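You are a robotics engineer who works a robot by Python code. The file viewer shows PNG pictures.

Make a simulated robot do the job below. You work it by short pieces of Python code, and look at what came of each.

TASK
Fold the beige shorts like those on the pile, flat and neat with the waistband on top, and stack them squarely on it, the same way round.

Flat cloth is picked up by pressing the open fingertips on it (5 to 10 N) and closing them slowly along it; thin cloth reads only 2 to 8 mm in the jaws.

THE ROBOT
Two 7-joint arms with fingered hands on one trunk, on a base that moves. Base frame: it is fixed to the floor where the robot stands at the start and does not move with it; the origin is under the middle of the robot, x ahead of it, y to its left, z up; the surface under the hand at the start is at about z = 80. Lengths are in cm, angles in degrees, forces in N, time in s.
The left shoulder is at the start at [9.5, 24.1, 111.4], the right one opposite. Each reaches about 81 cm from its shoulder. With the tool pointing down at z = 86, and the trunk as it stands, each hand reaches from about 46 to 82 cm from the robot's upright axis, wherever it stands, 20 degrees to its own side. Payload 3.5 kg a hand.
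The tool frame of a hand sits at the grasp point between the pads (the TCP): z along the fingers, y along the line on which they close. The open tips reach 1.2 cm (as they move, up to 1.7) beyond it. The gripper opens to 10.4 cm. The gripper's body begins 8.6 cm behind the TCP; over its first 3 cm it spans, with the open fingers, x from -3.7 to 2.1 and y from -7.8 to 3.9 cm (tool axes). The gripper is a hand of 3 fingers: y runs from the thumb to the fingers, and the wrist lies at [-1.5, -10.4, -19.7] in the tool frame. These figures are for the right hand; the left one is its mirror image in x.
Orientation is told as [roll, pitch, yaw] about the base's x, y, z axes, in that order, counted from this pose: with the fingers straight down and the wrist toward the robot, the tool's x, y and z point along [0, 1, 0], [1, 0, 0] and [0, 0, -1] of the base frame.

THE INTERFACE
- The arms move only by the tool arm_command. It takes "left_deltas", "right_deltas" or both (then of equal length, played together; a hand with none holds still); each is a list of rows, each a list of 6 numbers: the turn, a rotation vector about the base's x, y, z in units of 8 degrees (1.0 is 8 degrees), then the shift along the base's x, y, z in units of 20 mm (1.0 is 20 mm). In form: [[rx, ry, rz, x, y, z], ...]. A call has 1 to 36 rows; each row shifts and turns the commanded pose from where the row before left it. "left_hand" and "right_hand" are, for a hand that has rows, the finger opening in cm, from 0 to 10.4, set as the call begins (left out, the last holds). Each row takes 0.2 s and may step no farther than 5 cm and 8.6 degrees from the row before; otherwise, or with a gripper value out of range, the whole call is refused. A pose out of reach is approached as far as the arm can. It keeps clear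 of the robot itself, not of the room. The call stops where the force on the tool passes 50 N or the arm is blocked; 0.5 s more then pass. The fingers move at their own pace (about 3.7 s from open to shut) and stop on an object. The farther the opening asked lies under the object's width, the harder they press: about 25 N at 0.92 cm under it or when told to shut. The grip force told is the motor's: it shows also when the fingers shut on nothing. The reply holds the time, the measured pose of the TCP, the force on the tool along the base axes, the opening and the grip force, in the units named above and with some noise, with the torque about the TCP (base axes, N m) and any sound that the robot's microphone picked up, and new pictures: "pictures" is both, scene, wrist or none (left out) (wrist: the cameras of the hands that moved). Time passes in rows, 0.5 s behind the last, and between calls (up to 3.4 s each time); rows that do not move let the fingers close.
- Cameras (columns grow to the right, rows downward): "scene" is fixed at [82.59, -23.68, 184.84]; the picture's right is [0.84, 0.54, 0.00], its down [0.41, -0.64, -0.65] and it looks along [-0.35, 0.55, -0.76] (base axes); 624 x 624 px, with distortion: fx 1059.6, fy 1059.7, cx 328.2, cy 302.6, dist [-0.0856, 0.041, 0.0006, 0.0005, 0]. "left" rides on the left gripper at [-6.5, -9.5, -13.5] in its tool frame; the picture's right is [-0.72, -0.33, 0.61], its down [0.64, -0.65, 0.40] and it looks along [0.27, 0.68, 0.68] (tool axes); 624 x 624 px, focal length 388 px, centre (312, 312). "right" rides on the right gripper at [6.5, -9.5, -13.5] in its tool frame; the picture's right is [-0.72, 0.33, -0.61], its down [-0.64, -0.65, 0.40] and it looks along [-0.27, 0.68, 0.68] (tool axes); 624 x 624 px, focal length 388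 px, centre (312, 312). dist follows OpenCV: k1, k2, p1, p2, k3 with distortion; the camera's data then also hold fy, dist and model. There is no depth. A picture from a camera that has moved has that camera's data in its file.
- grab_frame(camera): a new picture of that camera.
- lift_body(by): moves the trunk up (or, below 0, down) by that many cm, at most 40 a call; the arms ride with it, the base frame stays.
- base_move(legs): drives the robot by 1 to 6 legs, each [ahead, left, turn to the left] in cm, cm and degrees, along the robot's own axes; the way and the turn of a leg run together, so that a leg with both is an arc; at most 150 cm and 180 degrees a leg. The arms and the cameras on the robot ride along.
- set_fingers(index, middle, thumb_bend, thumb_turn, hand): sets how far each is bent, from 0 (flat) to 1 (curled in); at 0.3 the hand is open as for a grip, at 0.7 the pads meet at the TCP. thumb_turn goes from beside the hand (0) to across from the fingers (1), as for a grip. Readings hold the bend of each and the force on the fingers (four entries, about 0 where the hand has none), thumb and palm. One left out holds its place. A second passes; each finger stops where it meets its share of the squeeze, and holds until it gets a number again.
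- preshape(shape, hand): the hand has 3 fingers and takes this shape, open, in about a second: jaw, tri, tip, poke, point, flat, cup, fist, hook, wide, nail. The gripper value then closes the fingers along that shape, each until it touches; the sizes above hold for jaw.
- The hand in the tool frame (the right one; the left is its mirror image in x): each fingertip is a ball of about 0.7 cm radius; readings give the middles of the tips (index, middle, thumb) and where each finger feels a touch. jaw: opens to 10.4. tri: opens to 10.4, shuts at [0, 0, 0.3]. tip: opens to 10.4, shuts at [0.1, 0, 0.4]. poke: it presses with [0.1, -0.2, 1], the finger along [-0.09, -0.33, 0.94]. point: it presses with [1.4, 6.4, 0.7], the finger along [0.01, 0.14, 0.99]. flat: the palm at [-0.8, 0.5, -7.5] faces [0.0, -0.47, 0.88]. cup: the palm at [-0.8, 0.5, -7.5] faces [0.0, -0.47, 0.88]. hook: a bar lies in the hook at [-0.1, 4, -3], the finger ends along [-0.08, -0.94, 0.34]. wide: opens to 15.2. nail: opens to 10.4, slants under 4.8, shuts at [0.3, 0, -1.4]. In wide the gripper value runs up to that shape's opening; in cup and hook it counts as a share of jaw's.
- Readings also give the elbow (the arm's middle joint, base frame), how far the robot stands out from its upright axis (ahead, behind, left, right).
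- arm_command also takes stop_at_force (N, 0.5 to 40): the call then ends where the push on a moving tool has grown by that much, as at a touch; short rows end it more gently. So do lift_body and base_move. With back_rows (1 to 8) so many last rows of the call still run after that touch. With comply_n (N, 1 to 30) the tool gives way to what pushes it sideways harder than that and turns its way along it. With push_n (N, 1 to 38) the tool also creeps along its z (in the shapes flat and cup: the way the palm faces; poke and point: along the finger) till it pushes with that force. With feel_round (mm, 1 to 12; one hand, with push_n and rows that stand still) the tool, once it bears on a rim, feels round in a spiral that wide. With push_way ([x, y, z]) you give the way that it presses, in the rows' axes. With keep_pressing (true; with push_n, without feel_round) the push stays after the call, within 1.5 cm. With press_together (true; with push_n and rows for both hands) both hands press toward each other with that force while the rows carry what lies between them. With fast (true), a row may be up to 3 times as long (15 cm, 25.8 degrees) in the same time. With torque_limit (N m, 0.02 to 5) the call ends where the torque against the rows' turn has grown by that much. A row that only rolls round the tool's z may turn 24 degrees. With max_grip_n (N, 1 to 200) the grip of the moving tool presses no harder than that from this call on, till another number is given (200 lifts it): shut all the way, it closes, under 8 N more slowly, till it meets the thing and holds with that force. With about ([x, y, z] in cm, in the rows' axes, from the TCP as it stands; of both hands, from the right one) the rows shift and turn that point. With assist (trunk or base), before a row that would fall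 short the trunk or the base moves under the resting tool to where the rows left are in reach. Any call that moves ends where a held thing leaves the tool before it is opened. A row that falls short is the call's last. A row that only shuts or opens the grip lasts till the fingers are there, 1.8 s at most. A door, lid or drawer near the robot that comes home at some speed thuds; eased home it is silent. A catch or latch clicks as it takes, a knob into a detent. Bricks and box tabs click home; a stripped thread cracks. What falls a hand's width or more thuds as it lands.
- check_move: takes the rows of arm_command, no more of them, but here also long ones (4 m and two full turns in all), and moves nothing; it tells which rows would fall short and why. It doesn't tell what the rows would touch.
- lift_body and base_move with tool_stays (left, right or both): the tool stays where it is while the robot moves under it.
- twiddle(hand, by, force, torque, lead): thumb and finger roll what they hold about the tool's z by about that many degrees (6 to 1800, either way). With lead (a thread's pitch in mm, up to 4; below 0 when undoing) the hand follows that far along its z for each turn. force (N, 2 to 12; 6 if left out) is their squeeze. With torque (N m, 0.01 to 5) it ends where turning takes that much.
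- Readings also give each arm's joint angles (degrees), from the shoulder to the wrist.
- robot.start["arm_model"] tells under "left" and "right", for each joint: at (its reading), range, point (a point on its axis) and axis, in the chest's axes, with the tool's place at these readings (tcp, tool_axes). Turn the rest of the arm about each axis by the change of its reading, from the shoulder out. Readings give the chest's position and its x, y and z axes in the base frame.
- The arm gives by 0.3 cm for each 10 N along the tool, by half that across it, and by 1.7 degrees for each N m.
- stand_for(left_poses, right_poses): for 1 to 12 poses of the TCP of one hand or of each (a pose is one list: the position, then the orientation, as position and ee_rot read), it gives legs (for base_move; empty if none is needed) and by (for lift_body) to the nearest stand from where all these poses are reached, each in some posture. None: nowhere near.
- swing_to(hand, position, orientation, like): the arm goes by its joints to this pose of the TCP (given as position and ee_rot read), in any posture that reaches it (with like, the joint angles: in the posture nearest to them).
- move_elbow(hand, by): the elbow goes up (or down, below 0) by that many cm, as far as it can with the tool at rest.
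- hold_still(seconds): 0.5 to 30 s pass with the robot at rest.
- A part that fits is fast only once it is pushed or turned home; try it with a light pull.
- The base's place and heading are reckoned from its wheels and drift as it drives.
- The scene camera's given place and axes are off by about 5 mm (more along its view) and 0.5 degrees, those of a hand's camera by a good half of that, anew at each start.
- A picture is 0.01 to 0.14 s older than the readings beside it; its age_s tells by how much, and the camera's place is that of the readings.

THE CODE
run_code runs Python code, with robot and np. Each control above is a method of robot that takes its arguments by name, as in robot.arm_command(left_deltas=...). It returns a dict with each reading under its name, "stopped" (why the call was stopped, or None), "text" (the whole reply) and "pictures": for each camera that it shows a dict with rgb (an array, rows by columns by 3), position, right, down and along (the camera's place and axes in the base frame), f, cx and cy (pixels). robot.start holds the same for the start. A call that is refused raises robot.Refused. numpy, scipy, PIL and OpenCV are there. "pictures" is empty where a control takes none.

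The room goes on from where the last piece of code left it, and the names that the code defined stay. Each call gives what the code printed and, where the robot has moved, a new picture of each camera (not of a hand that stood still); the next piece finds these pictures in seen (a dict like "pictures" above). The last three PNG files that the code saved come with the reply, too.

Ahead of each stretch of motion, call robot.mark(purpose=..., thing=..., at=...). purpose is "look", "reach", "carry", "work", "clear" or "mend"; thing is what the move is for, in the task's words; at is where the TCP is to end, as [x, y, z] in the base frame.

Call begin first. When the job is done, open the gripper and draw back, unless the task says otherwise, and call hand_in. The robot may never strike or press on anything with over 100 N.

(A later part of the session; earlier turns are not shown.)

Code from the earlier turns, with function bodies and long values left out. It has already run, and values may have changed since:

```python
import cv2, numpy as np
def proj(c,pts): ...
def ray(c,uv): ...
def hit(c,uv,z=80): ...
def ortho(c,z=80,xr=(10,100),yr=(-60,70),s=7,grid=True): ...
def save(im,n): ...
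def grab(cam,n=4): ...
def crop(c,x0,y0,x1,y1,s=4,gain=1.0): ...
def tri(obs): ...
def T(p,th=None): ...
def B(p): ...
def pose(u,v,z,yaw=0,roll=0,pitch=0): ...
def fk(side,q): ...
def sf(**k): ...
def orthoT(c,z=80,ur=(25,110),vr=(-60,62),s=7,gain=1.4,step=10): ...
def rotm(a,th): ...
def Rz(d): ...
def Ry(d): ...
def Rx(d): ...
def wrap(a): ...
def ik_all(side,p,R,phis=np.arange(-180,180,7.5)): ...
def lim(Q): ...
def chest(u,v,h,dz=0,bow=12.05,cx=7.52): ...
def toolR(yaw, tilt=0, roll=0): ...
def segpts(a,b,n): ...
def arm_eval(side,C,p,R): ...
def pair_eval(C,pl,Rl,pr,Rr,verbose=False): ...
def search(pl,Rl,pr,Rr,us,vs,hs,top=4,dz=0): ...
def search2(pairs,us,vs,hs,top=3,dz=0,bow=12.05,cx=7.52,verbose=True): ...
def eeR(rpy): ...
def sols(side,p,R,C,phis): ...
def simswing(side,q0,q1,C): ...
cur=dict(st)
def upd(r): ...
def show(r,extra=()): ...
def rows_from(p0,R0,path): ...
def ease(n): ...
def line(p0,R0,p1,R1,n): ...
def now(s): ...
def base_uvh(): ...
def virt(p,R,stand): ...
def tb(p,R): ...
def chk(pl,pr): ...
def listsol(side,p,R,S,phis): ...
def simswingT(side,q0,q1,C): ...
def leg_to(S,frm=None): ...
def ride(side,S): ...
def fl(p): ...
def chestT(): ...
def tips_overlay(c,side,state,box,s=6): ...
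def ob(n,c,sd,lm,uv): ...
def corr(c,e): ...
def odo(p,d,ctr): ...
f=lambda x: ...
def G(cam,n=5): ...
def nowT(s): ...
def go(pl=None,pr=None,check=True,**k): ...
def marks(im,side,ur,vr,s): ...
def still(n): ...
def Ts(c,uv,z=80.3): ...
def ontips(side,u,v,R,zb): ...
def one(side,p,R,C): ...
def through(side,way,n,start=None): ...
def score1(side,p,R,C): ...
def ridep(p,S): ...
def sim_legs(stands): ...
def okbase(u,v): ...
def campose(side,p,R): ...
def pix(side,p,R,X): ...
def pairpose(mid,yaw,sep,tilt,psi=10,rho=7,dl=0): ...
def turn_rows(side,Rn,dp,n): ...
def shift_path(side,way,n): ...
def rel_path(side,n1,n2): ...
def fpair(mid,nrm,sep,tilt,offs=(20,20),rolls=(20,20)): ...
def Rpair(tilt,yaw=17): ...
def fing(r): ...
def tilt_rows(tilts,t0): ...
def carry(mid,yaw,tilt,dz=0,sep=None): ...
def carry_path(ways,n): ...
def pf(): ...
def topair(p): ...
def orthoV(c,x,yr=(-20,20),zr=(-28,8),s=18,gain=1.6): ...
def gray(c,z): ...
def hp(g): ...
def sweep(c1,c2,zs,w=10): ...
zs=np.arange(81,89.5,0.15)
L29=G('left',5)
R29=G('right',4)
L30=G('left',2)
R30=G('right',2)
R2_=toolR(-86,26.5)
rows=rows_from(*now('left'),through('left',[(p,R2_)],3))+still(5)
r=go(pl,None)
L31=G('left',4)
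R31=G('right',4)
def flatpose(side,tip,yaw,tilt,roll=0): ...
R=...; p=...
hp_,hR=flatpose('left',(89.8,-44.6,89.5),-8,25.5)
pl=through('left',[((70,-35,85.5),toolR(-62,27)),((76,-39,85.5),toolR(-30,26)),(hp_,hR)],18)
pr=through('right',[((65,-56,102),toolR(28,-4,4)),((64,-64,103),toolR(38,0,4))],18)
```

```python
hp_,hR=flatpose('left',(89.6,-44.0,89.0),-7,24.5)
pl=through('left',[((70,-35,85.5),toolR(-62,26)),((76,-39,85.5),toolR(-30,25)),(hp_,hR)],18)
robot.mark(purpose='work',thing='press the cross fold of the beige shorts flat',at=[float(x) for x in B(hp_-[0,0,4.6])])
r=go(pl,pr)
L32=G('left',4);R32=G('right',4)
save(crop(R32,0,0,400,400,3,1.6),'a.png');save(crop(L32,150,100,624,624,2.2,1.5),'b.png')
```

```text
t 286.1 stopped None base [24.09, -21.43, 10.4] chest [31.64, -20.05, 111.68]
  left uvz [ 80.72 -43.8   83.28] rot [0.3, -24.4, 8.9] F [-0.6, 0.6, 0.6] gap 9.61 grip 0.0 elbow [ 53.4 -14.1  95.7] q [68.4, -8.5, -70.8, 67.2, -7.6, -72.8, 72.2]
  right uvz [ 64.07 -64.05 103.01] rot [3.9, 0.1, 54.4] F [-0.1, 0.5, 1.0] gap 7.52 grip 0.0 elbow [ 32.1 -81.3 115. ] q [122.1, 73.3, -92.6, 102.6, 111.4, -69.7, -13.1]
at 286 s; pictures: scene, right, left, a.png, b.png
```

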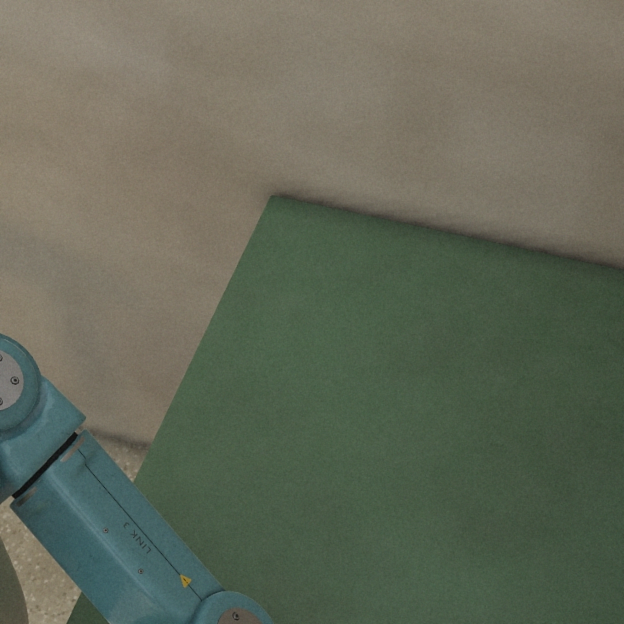

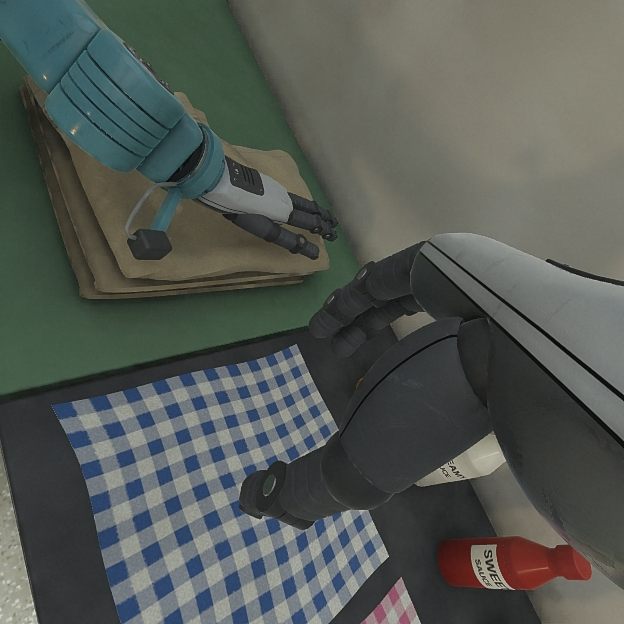

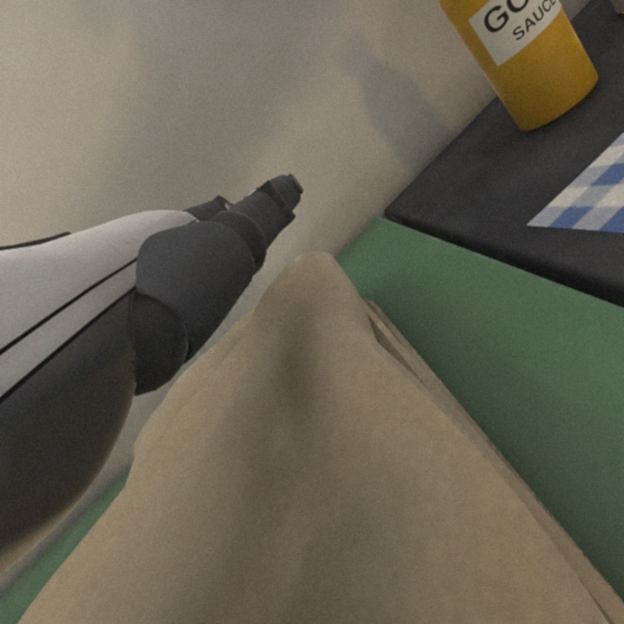

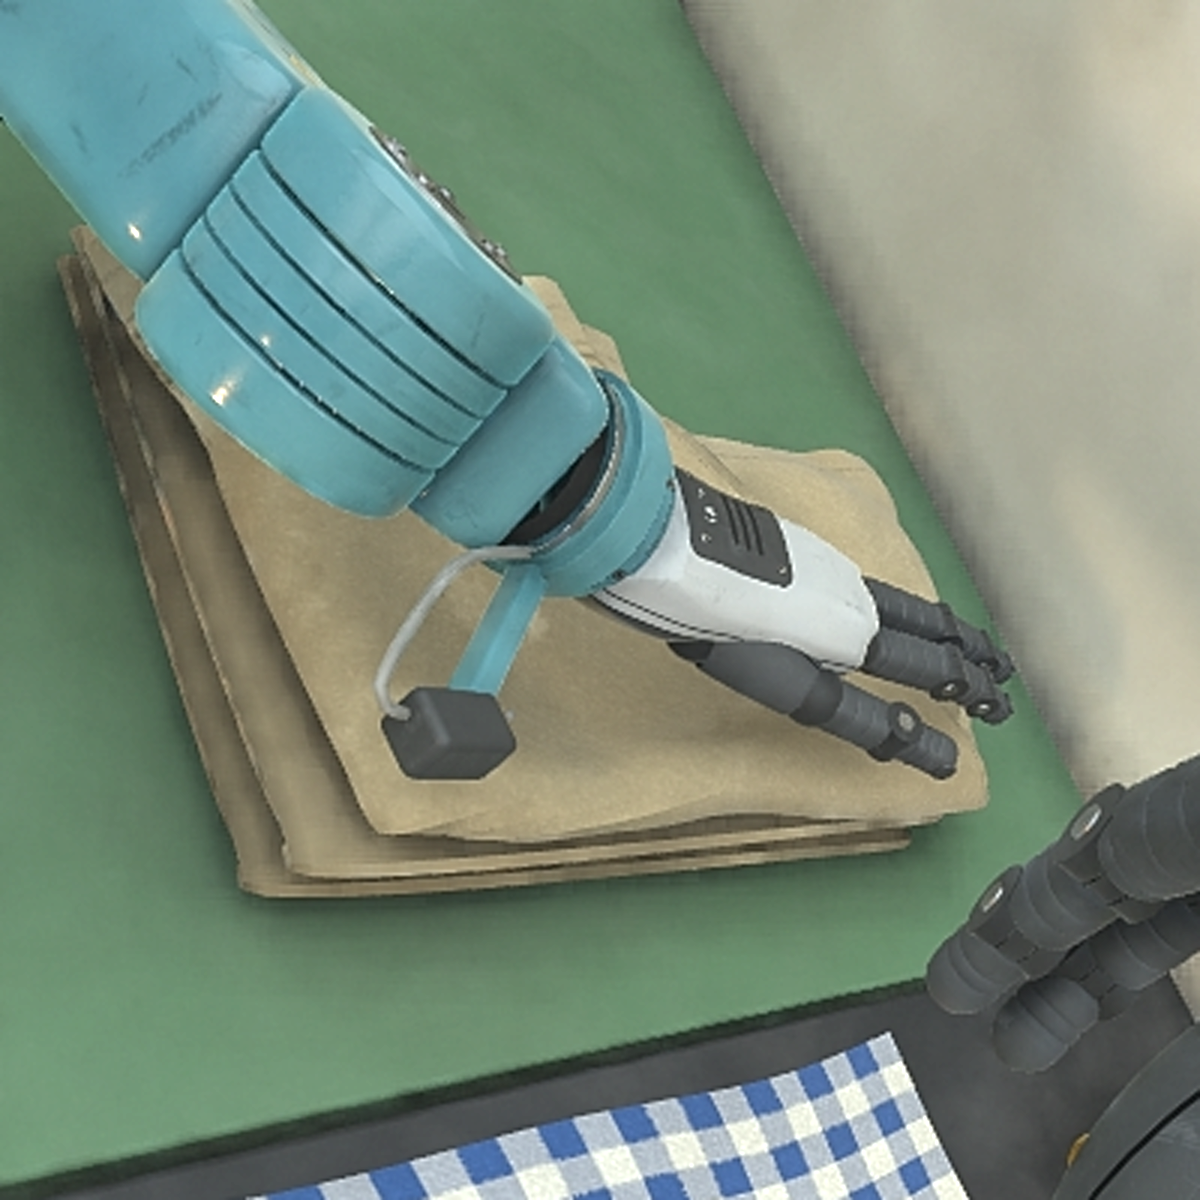

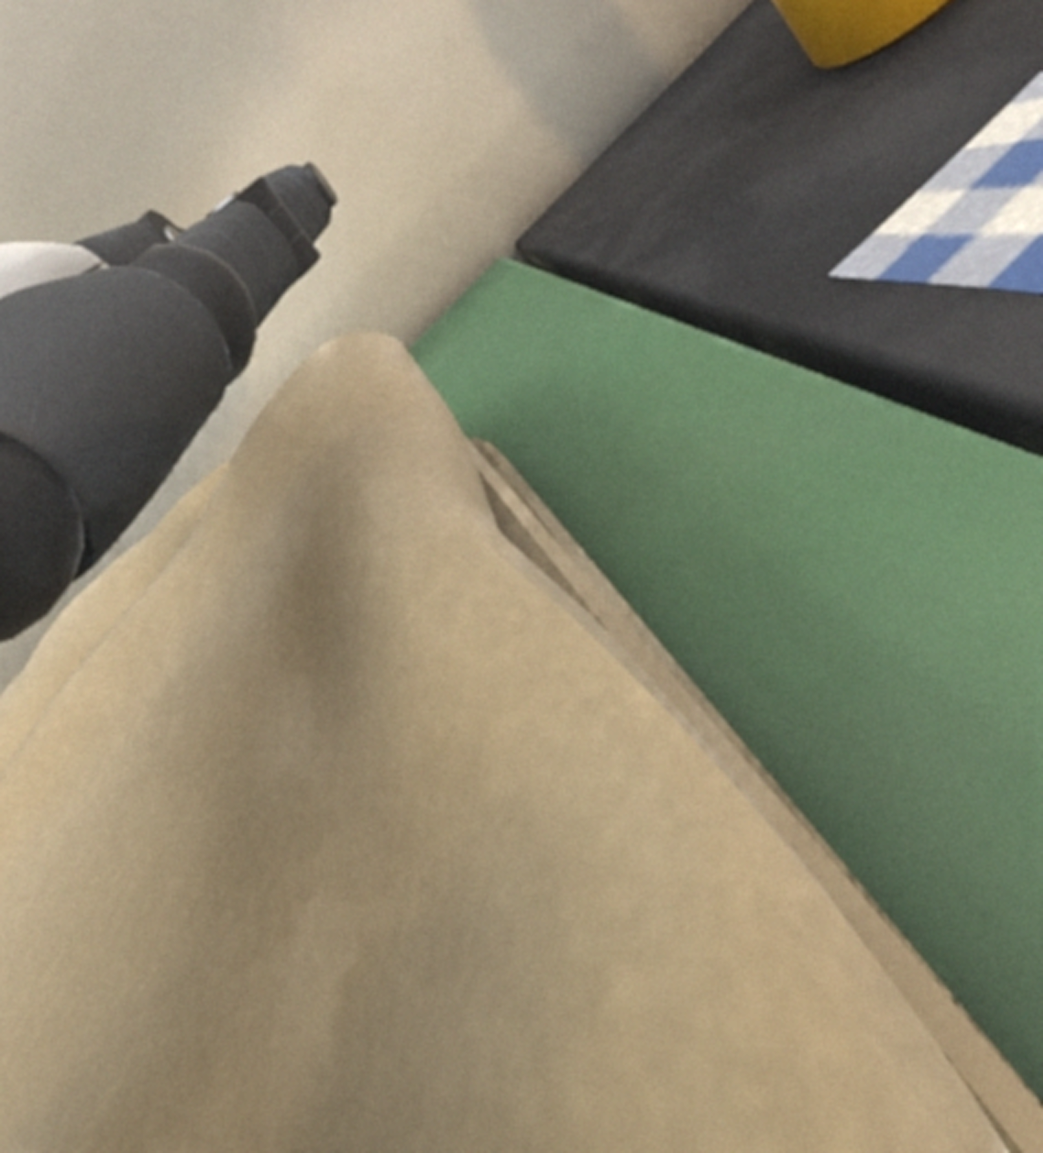

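```python
pe,Re=flatpose('left',(89.4,-43.9,84.3),-7,23.5)
pl=through('left',[(pe,Re)],10)
r=go(pl,None,stop_at_force=9)
r=upd(robot.arm_command(left_deltas=still(7),push_n=10));show(r)
R33=G('right',2);L33=G('left',1)
p,R=nowT('left')
pl=through('left',[(p+[0,0,5],R)],8)
robot.mark(purpose='clear',thing='beige shorts',at=[float(x) for x in pl[-1][0]])
r=go(pl,None)
L34=G('left',4);R34=G('right',4)
save(np.hstack([crop(c_,60,120,360,320,2,1.6) for c_ in (R32,R33,R34)]),'a.png')
save(np.hstack([crop(c_,130,200,520,560,2,1.5) for c_ in (L32,L34)]),'b.png')
```

```text
t 288.6 stopped None base [24.09, -21.43, 10.4] chest [31.62, -20.06, 111.71]
  left uvz [ 80.27 -43.91  78.98] rot [-0.2, -23.7, 8.9] F [-0.2, 0.5, 2.1] gap 0.0 grip 0.0 elbow [ 54.5 -14.   97.5] q [74.0, -7.8, -87.1, 62.3, 1.0, -68.8, 86.3]
  right uvz [ 64.05 -64.03 103.02] rot [3.9, 0.2, 54.4] F [0.7, 0.0, 1.0] gap 7.52 grip 0.0 elbow [ 32.1 -81.2 115.1] q [122.1, 73.2, -92.7, 102.6, 111.4, -69.7, -13.0]
t 290.7 stopped None base [24.09, -21.43, 10.4] chest [31.57, -20.07, 111.72]
  left uvz [ 80.2  -43.95  78.35] rot [-0.3, -24.2, 8.9] F [-0.2, -0.6, 8.8] gap 0.0 grip 0.1 elbow [ 54.2 -14.1  97.2] q [73.2, -8.0, -87.5, 61.4, -0.4, -67.9, 87.2]
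  right uvz [ 63.98 -64.03 103.03] rot [3.9, 0.1, 54.4] F [0.7, 0.1, 0.9] gap 7.52 grip 0.0 elbow [ 32.1 -81.3 115.1] q [122.1, 73.3, -92.7, 102.7, 111.4, -69.7, -13.0]
t 292.9 stopped None base [24.09, -21.43, 10.4] chest [31.64, -20.06, 111.71]
  left uvz [ 80.23 -43.79  82.93] rot [-0.3, -23.4, 9.3] F [-0.6, 0.6, 0.0] gap 9.61 grip 0.1 elbow [ 55.3 -13.3  98.8] q [76.5, -6.4, -83.4, 67.9, 3.5, -73.7, 82.1]
  right uvz [ 64.04 -64.03 103.01] rot [3.9, 0.2, 54.4] F [0.6, 0.2, 0.8] gap 7.52 grip 0.2 elbow [ 32.1 -81.3 115.1] q [122.1, 73.3, -92.7, 102.7, 111.4, -69.7, -13.0]
at 293 s; pictures: scene, left, a.png, b.png
```

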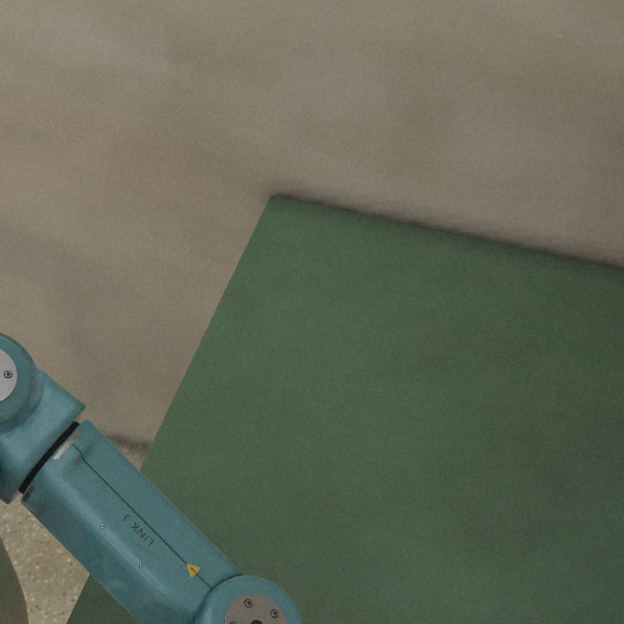

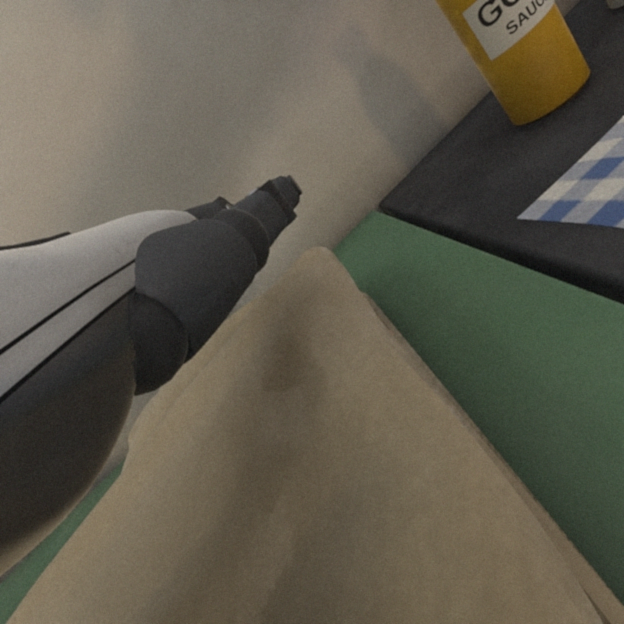

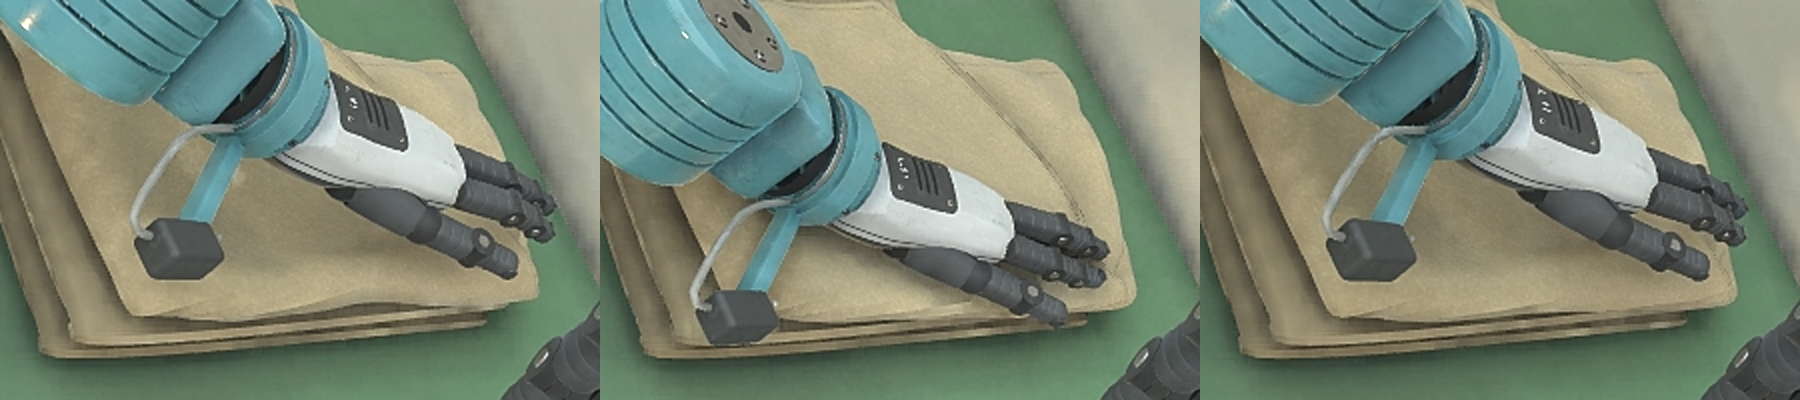

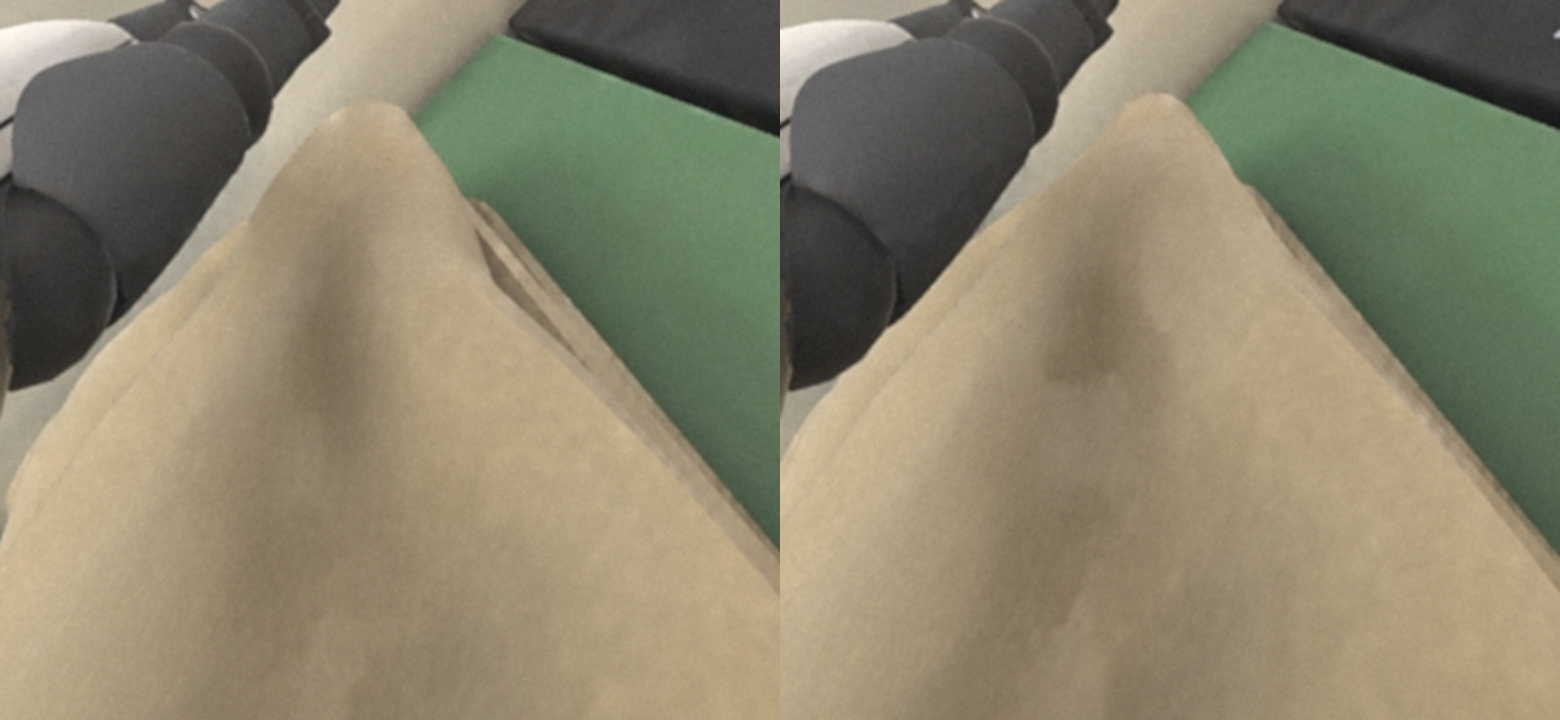

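```python
pl=through('left',[((76,-36,91),toolR(-12,16)),((66,-15,102),toolR(-25,-3,-3))],16)
robot.mark(purpose='clear',thing='beige shorts',at=[float(x) for x in pl[-1][0]])
r=go(pl,None)
L35=G('left',8);R35=G('right',8)
save(np.hstack([crop(L35,290,0,624,420,2.6,1.4),crop(R35,0,20,360,356,3.25,1.6)]),'b.png')
ur,vr,s=(55,100),(-55,-12),16
save(np.hstack([orthoT(c_,84.6,ur,vr,s,gain=1.5,step=5) for c_ in (L35,R35)]),'a.png')
ur,vr,s=(58,98),(-52,-16),10
Zm,Cm=sweep(L35,R35,zs)
print('     '+' '.join('%5d'%v for v in range(-22,-49,-2)))
for u in range(94,61,-2):
    print(u,' ',' '.join(('%5.1f'%Zm[int((ur[1]-u)*s),int((vr[1]-v)*s)] if Cm[int((ur[1]-u)*s),int((vr[1]-v)*s)]>0.55 else '    .') for v in range(-22,-49,-2)))
```

```text
t 296.6 stopped None base [24.09, -21.43, 10.4] chest [31.62, -20.07, 111.78]
  left uvz [ 65.92 -15.01 101.98] rot [-3.0, 3.1, -9.1] F [-0.1, -0.3, -0.5] gap 9.61 grip 0.1 elbow [ 52.1  15.3 109.1] q [91.2, 50.7, -53.4, 126.0, 75.2, -93.7, 50.3]
  right uvz [ 64.04 -64.05 102.99] rot [3.9, 0.2, 54.4] F [0.3, 0.3, 0.7] gap 7.52 grip 0.0 elbow [ 32.  -81.3 115.1] q [122.0, 73.3, -92.7, 102.6, 111.3, -69.5, -13.0]
       -22   -24   -26   -28   -30   -32   -34   -36   -38   -40   -42   -44   -46   -48
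94       .  84.3  84.3  84.3  84.6  84.6  84.5  85.7  85.5  85.1  84.9  84.5  83.7     .
92       .  84.3  84.3  84.3  84.9  84.8  85.1  85.5  85.4  85.1  84.6  84.3  83.7     .
90       .  83.6  83.6  83.6     .  87.2  88.7  86.0  85.8  85.1  84.9  84.6     .  84.6
88       .  83.6  83.6  83.7     .     .  88.7  85.1  85.1  85.1  85.2  85.1  84.0  84.6
86       .  83.7  83.7  83.7     .  85.5  85.4  85.4  85.2  85.2     .     .  84.0  84.6
84       .  83.9  83.7     .     .  85.5  85.4  85.4  85.5     .     .     .  84.0  83.9
82    84.2  83.9  83.9     .     .  85.4  85.5     .     .  84.8     .     .  84.0  83.9
80       .     .     .  85.7  85.8     .  84.6  84.6     .     .     .     .     .  83.9
78    86.0     .     .     .     .  84.6  84.6  84.6     .     .     .     .     .     .
76    85.5     .     .  84.9     .     .     .  84.6  84.6     .     .     .  85.1  85.1
74    85.2  85.2  84.9     .     .     .     .  84.6     .     .     .  85.1  84.6  85.2
72    85.2  85.2     .     .     .     .     .  85.2     .  84.8  84.8  84.8  84.6  85.2
70       .  85.2  85.1  85.1  85.4  84.6     .  85.2     .     .     .     .     .  85.2
68       .  84.9     .  85.5  85.5     .  85.2  85.2  85.1     .  81.6     .     .     .
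66    84.9  84.9     .  85.2  83.6  83.0  82.5  82.5  83.9  83.0  81.9  81.0     .     .
64    84.9  84.9  83.6  83.9  83.7  82.8  82.4     .     .  83.3     .     .     .     .
62       .  83.4  83.7     .  87.9  87.6  87.5     .     .     .     .     .     .     .
at 297 s; pictures: scene, left, a.png
```

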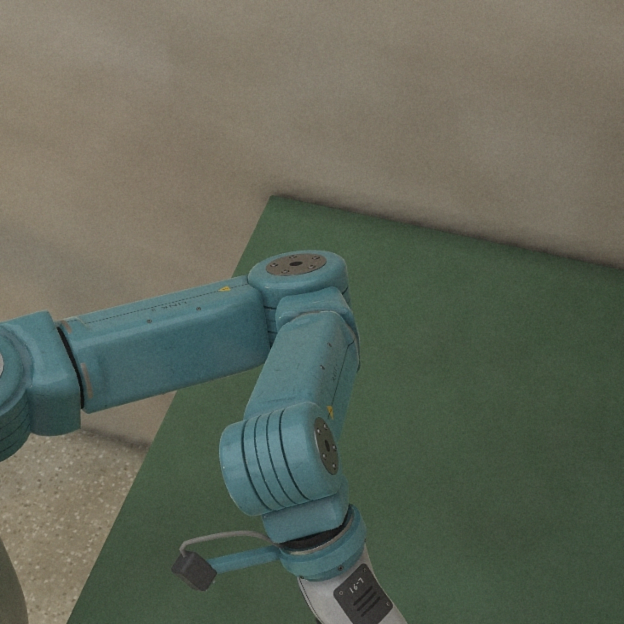

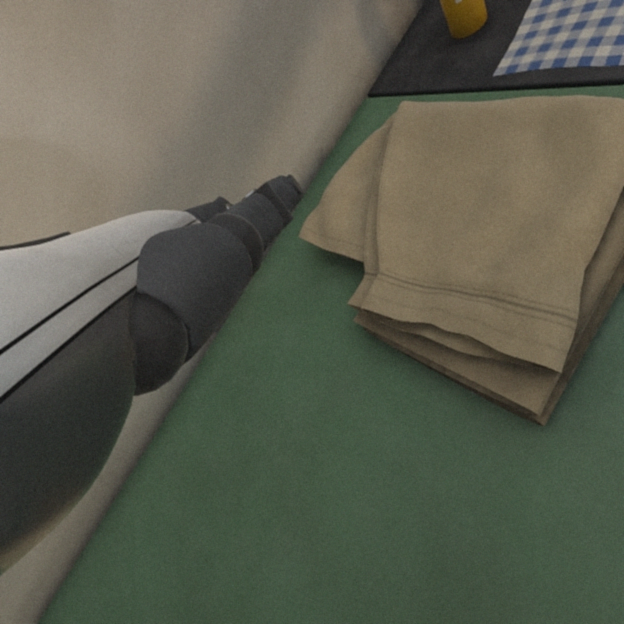

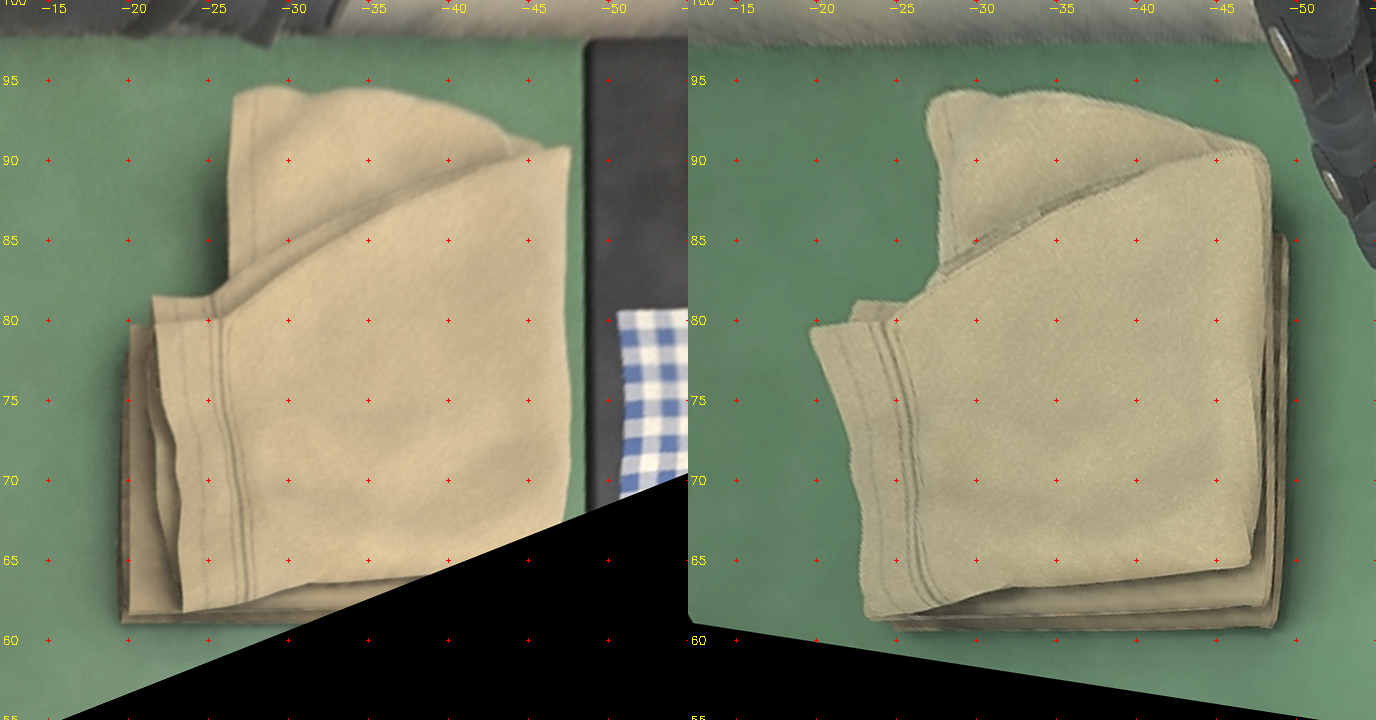

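```python
robot.mark(purpose='clear',thing='beige shorts',at=[float(x) for x in cur['left_position']])
r=upd(robot.preshape(shape='jaw',hand='left'));show(r)
L36=G('left',6);R36=G('right',6)
save(crop(L36,280,40,624,450,3,1.4),'f1.png');save(crop(R36,0,30,360,340,3.4,1.6),'f2.png')
```

```text
t 297.5 stopped None base [24.09, -21.43, 10.4] chest [31.61, -20.06, 111.79]
  left uvz [ 65.94 -15.02 101.96] rot [-3.0, 3.1, -9.0] F [-0.2, -0.4, -0.7] gap 9.77 grip 0.1 elbow [ 52.2  15.2 109.1] q [91.2, 50.7, -53.5, 125.9, 75.2, -93.7, 50.4]
  right uvz [ 64.04 -64.03 103.01] rot [3.9, 0.2, 54.4] F [0.4, 0.4, 1.0] gap 7.52 grip 0.0 elbow [ 32.  -81.3 115.1] q [122.0, 73.3, -92.7, 102.6, 111.3, -69.5, -13.0]
at 298 s; pictures: scene, left, f1.png, f2.png
```

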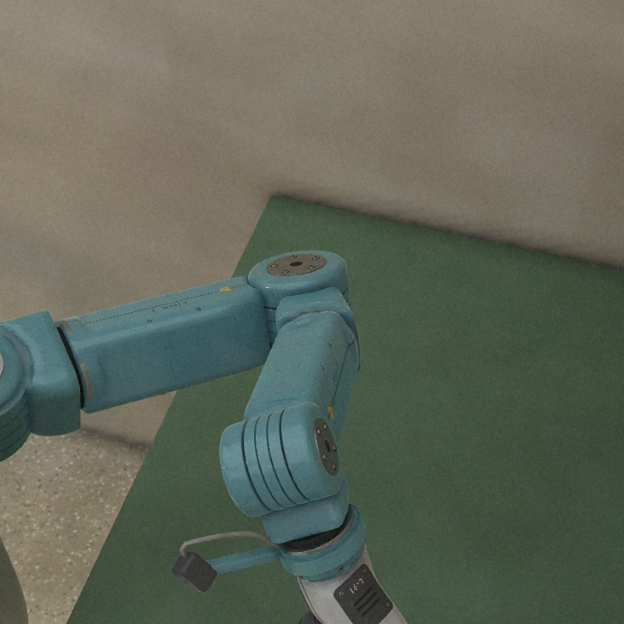

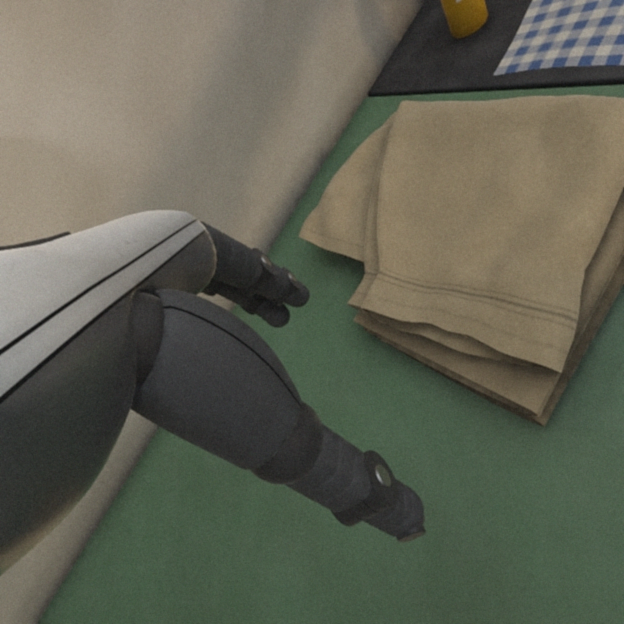

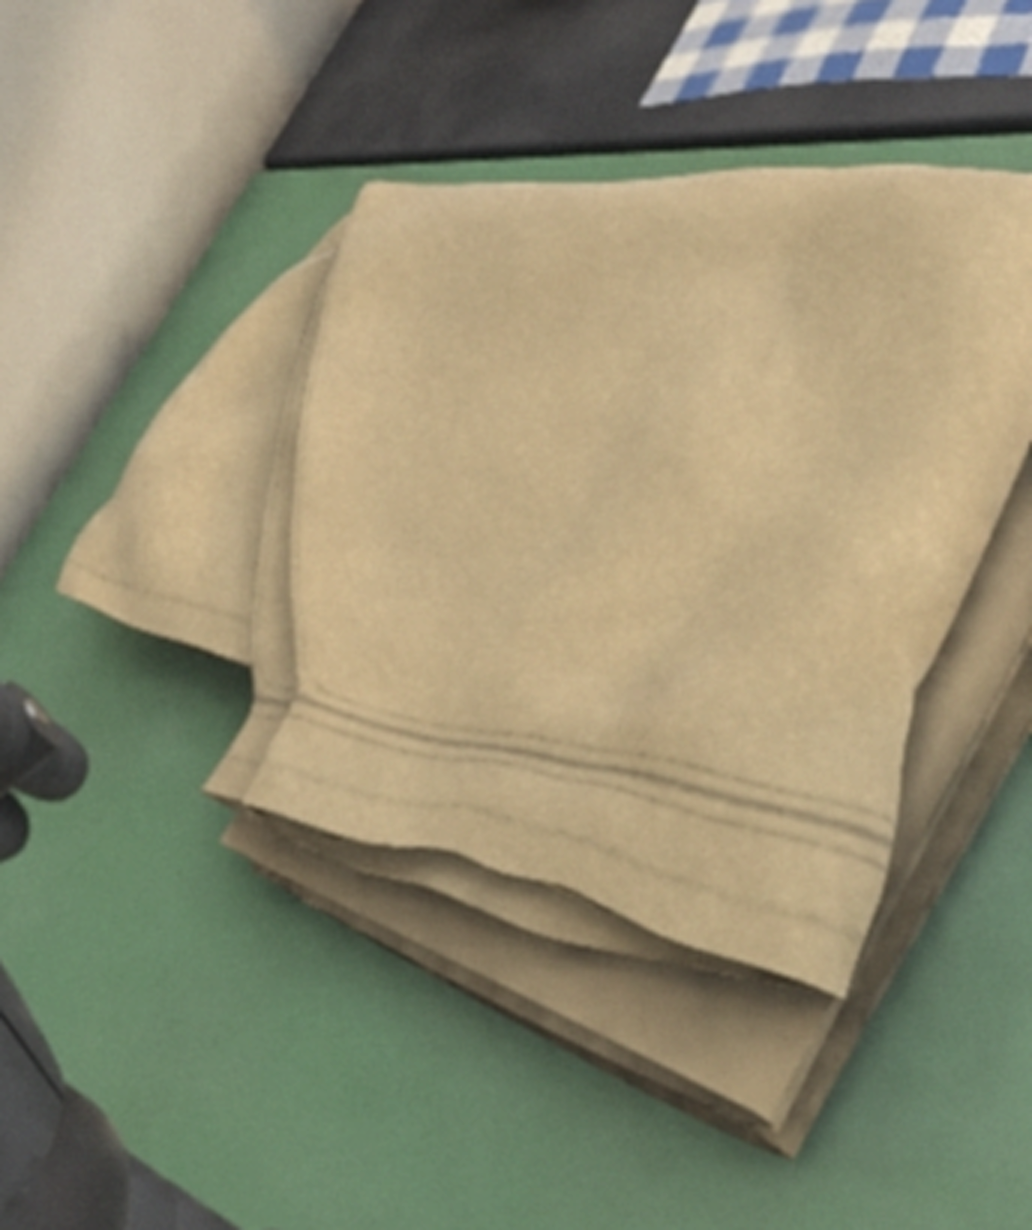

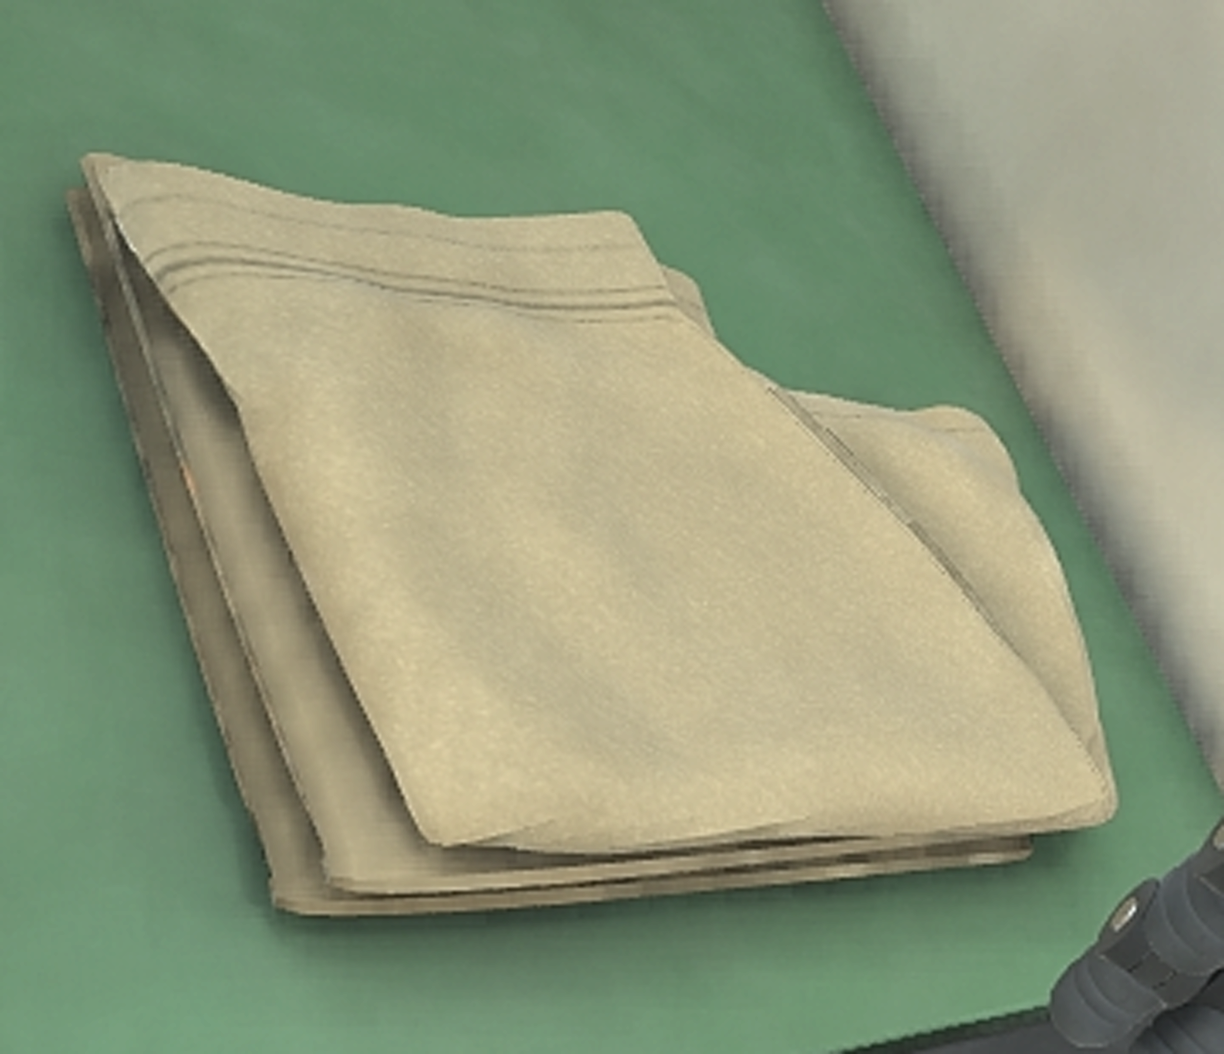

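Request:
hand_in()

```text
Handed in.
```

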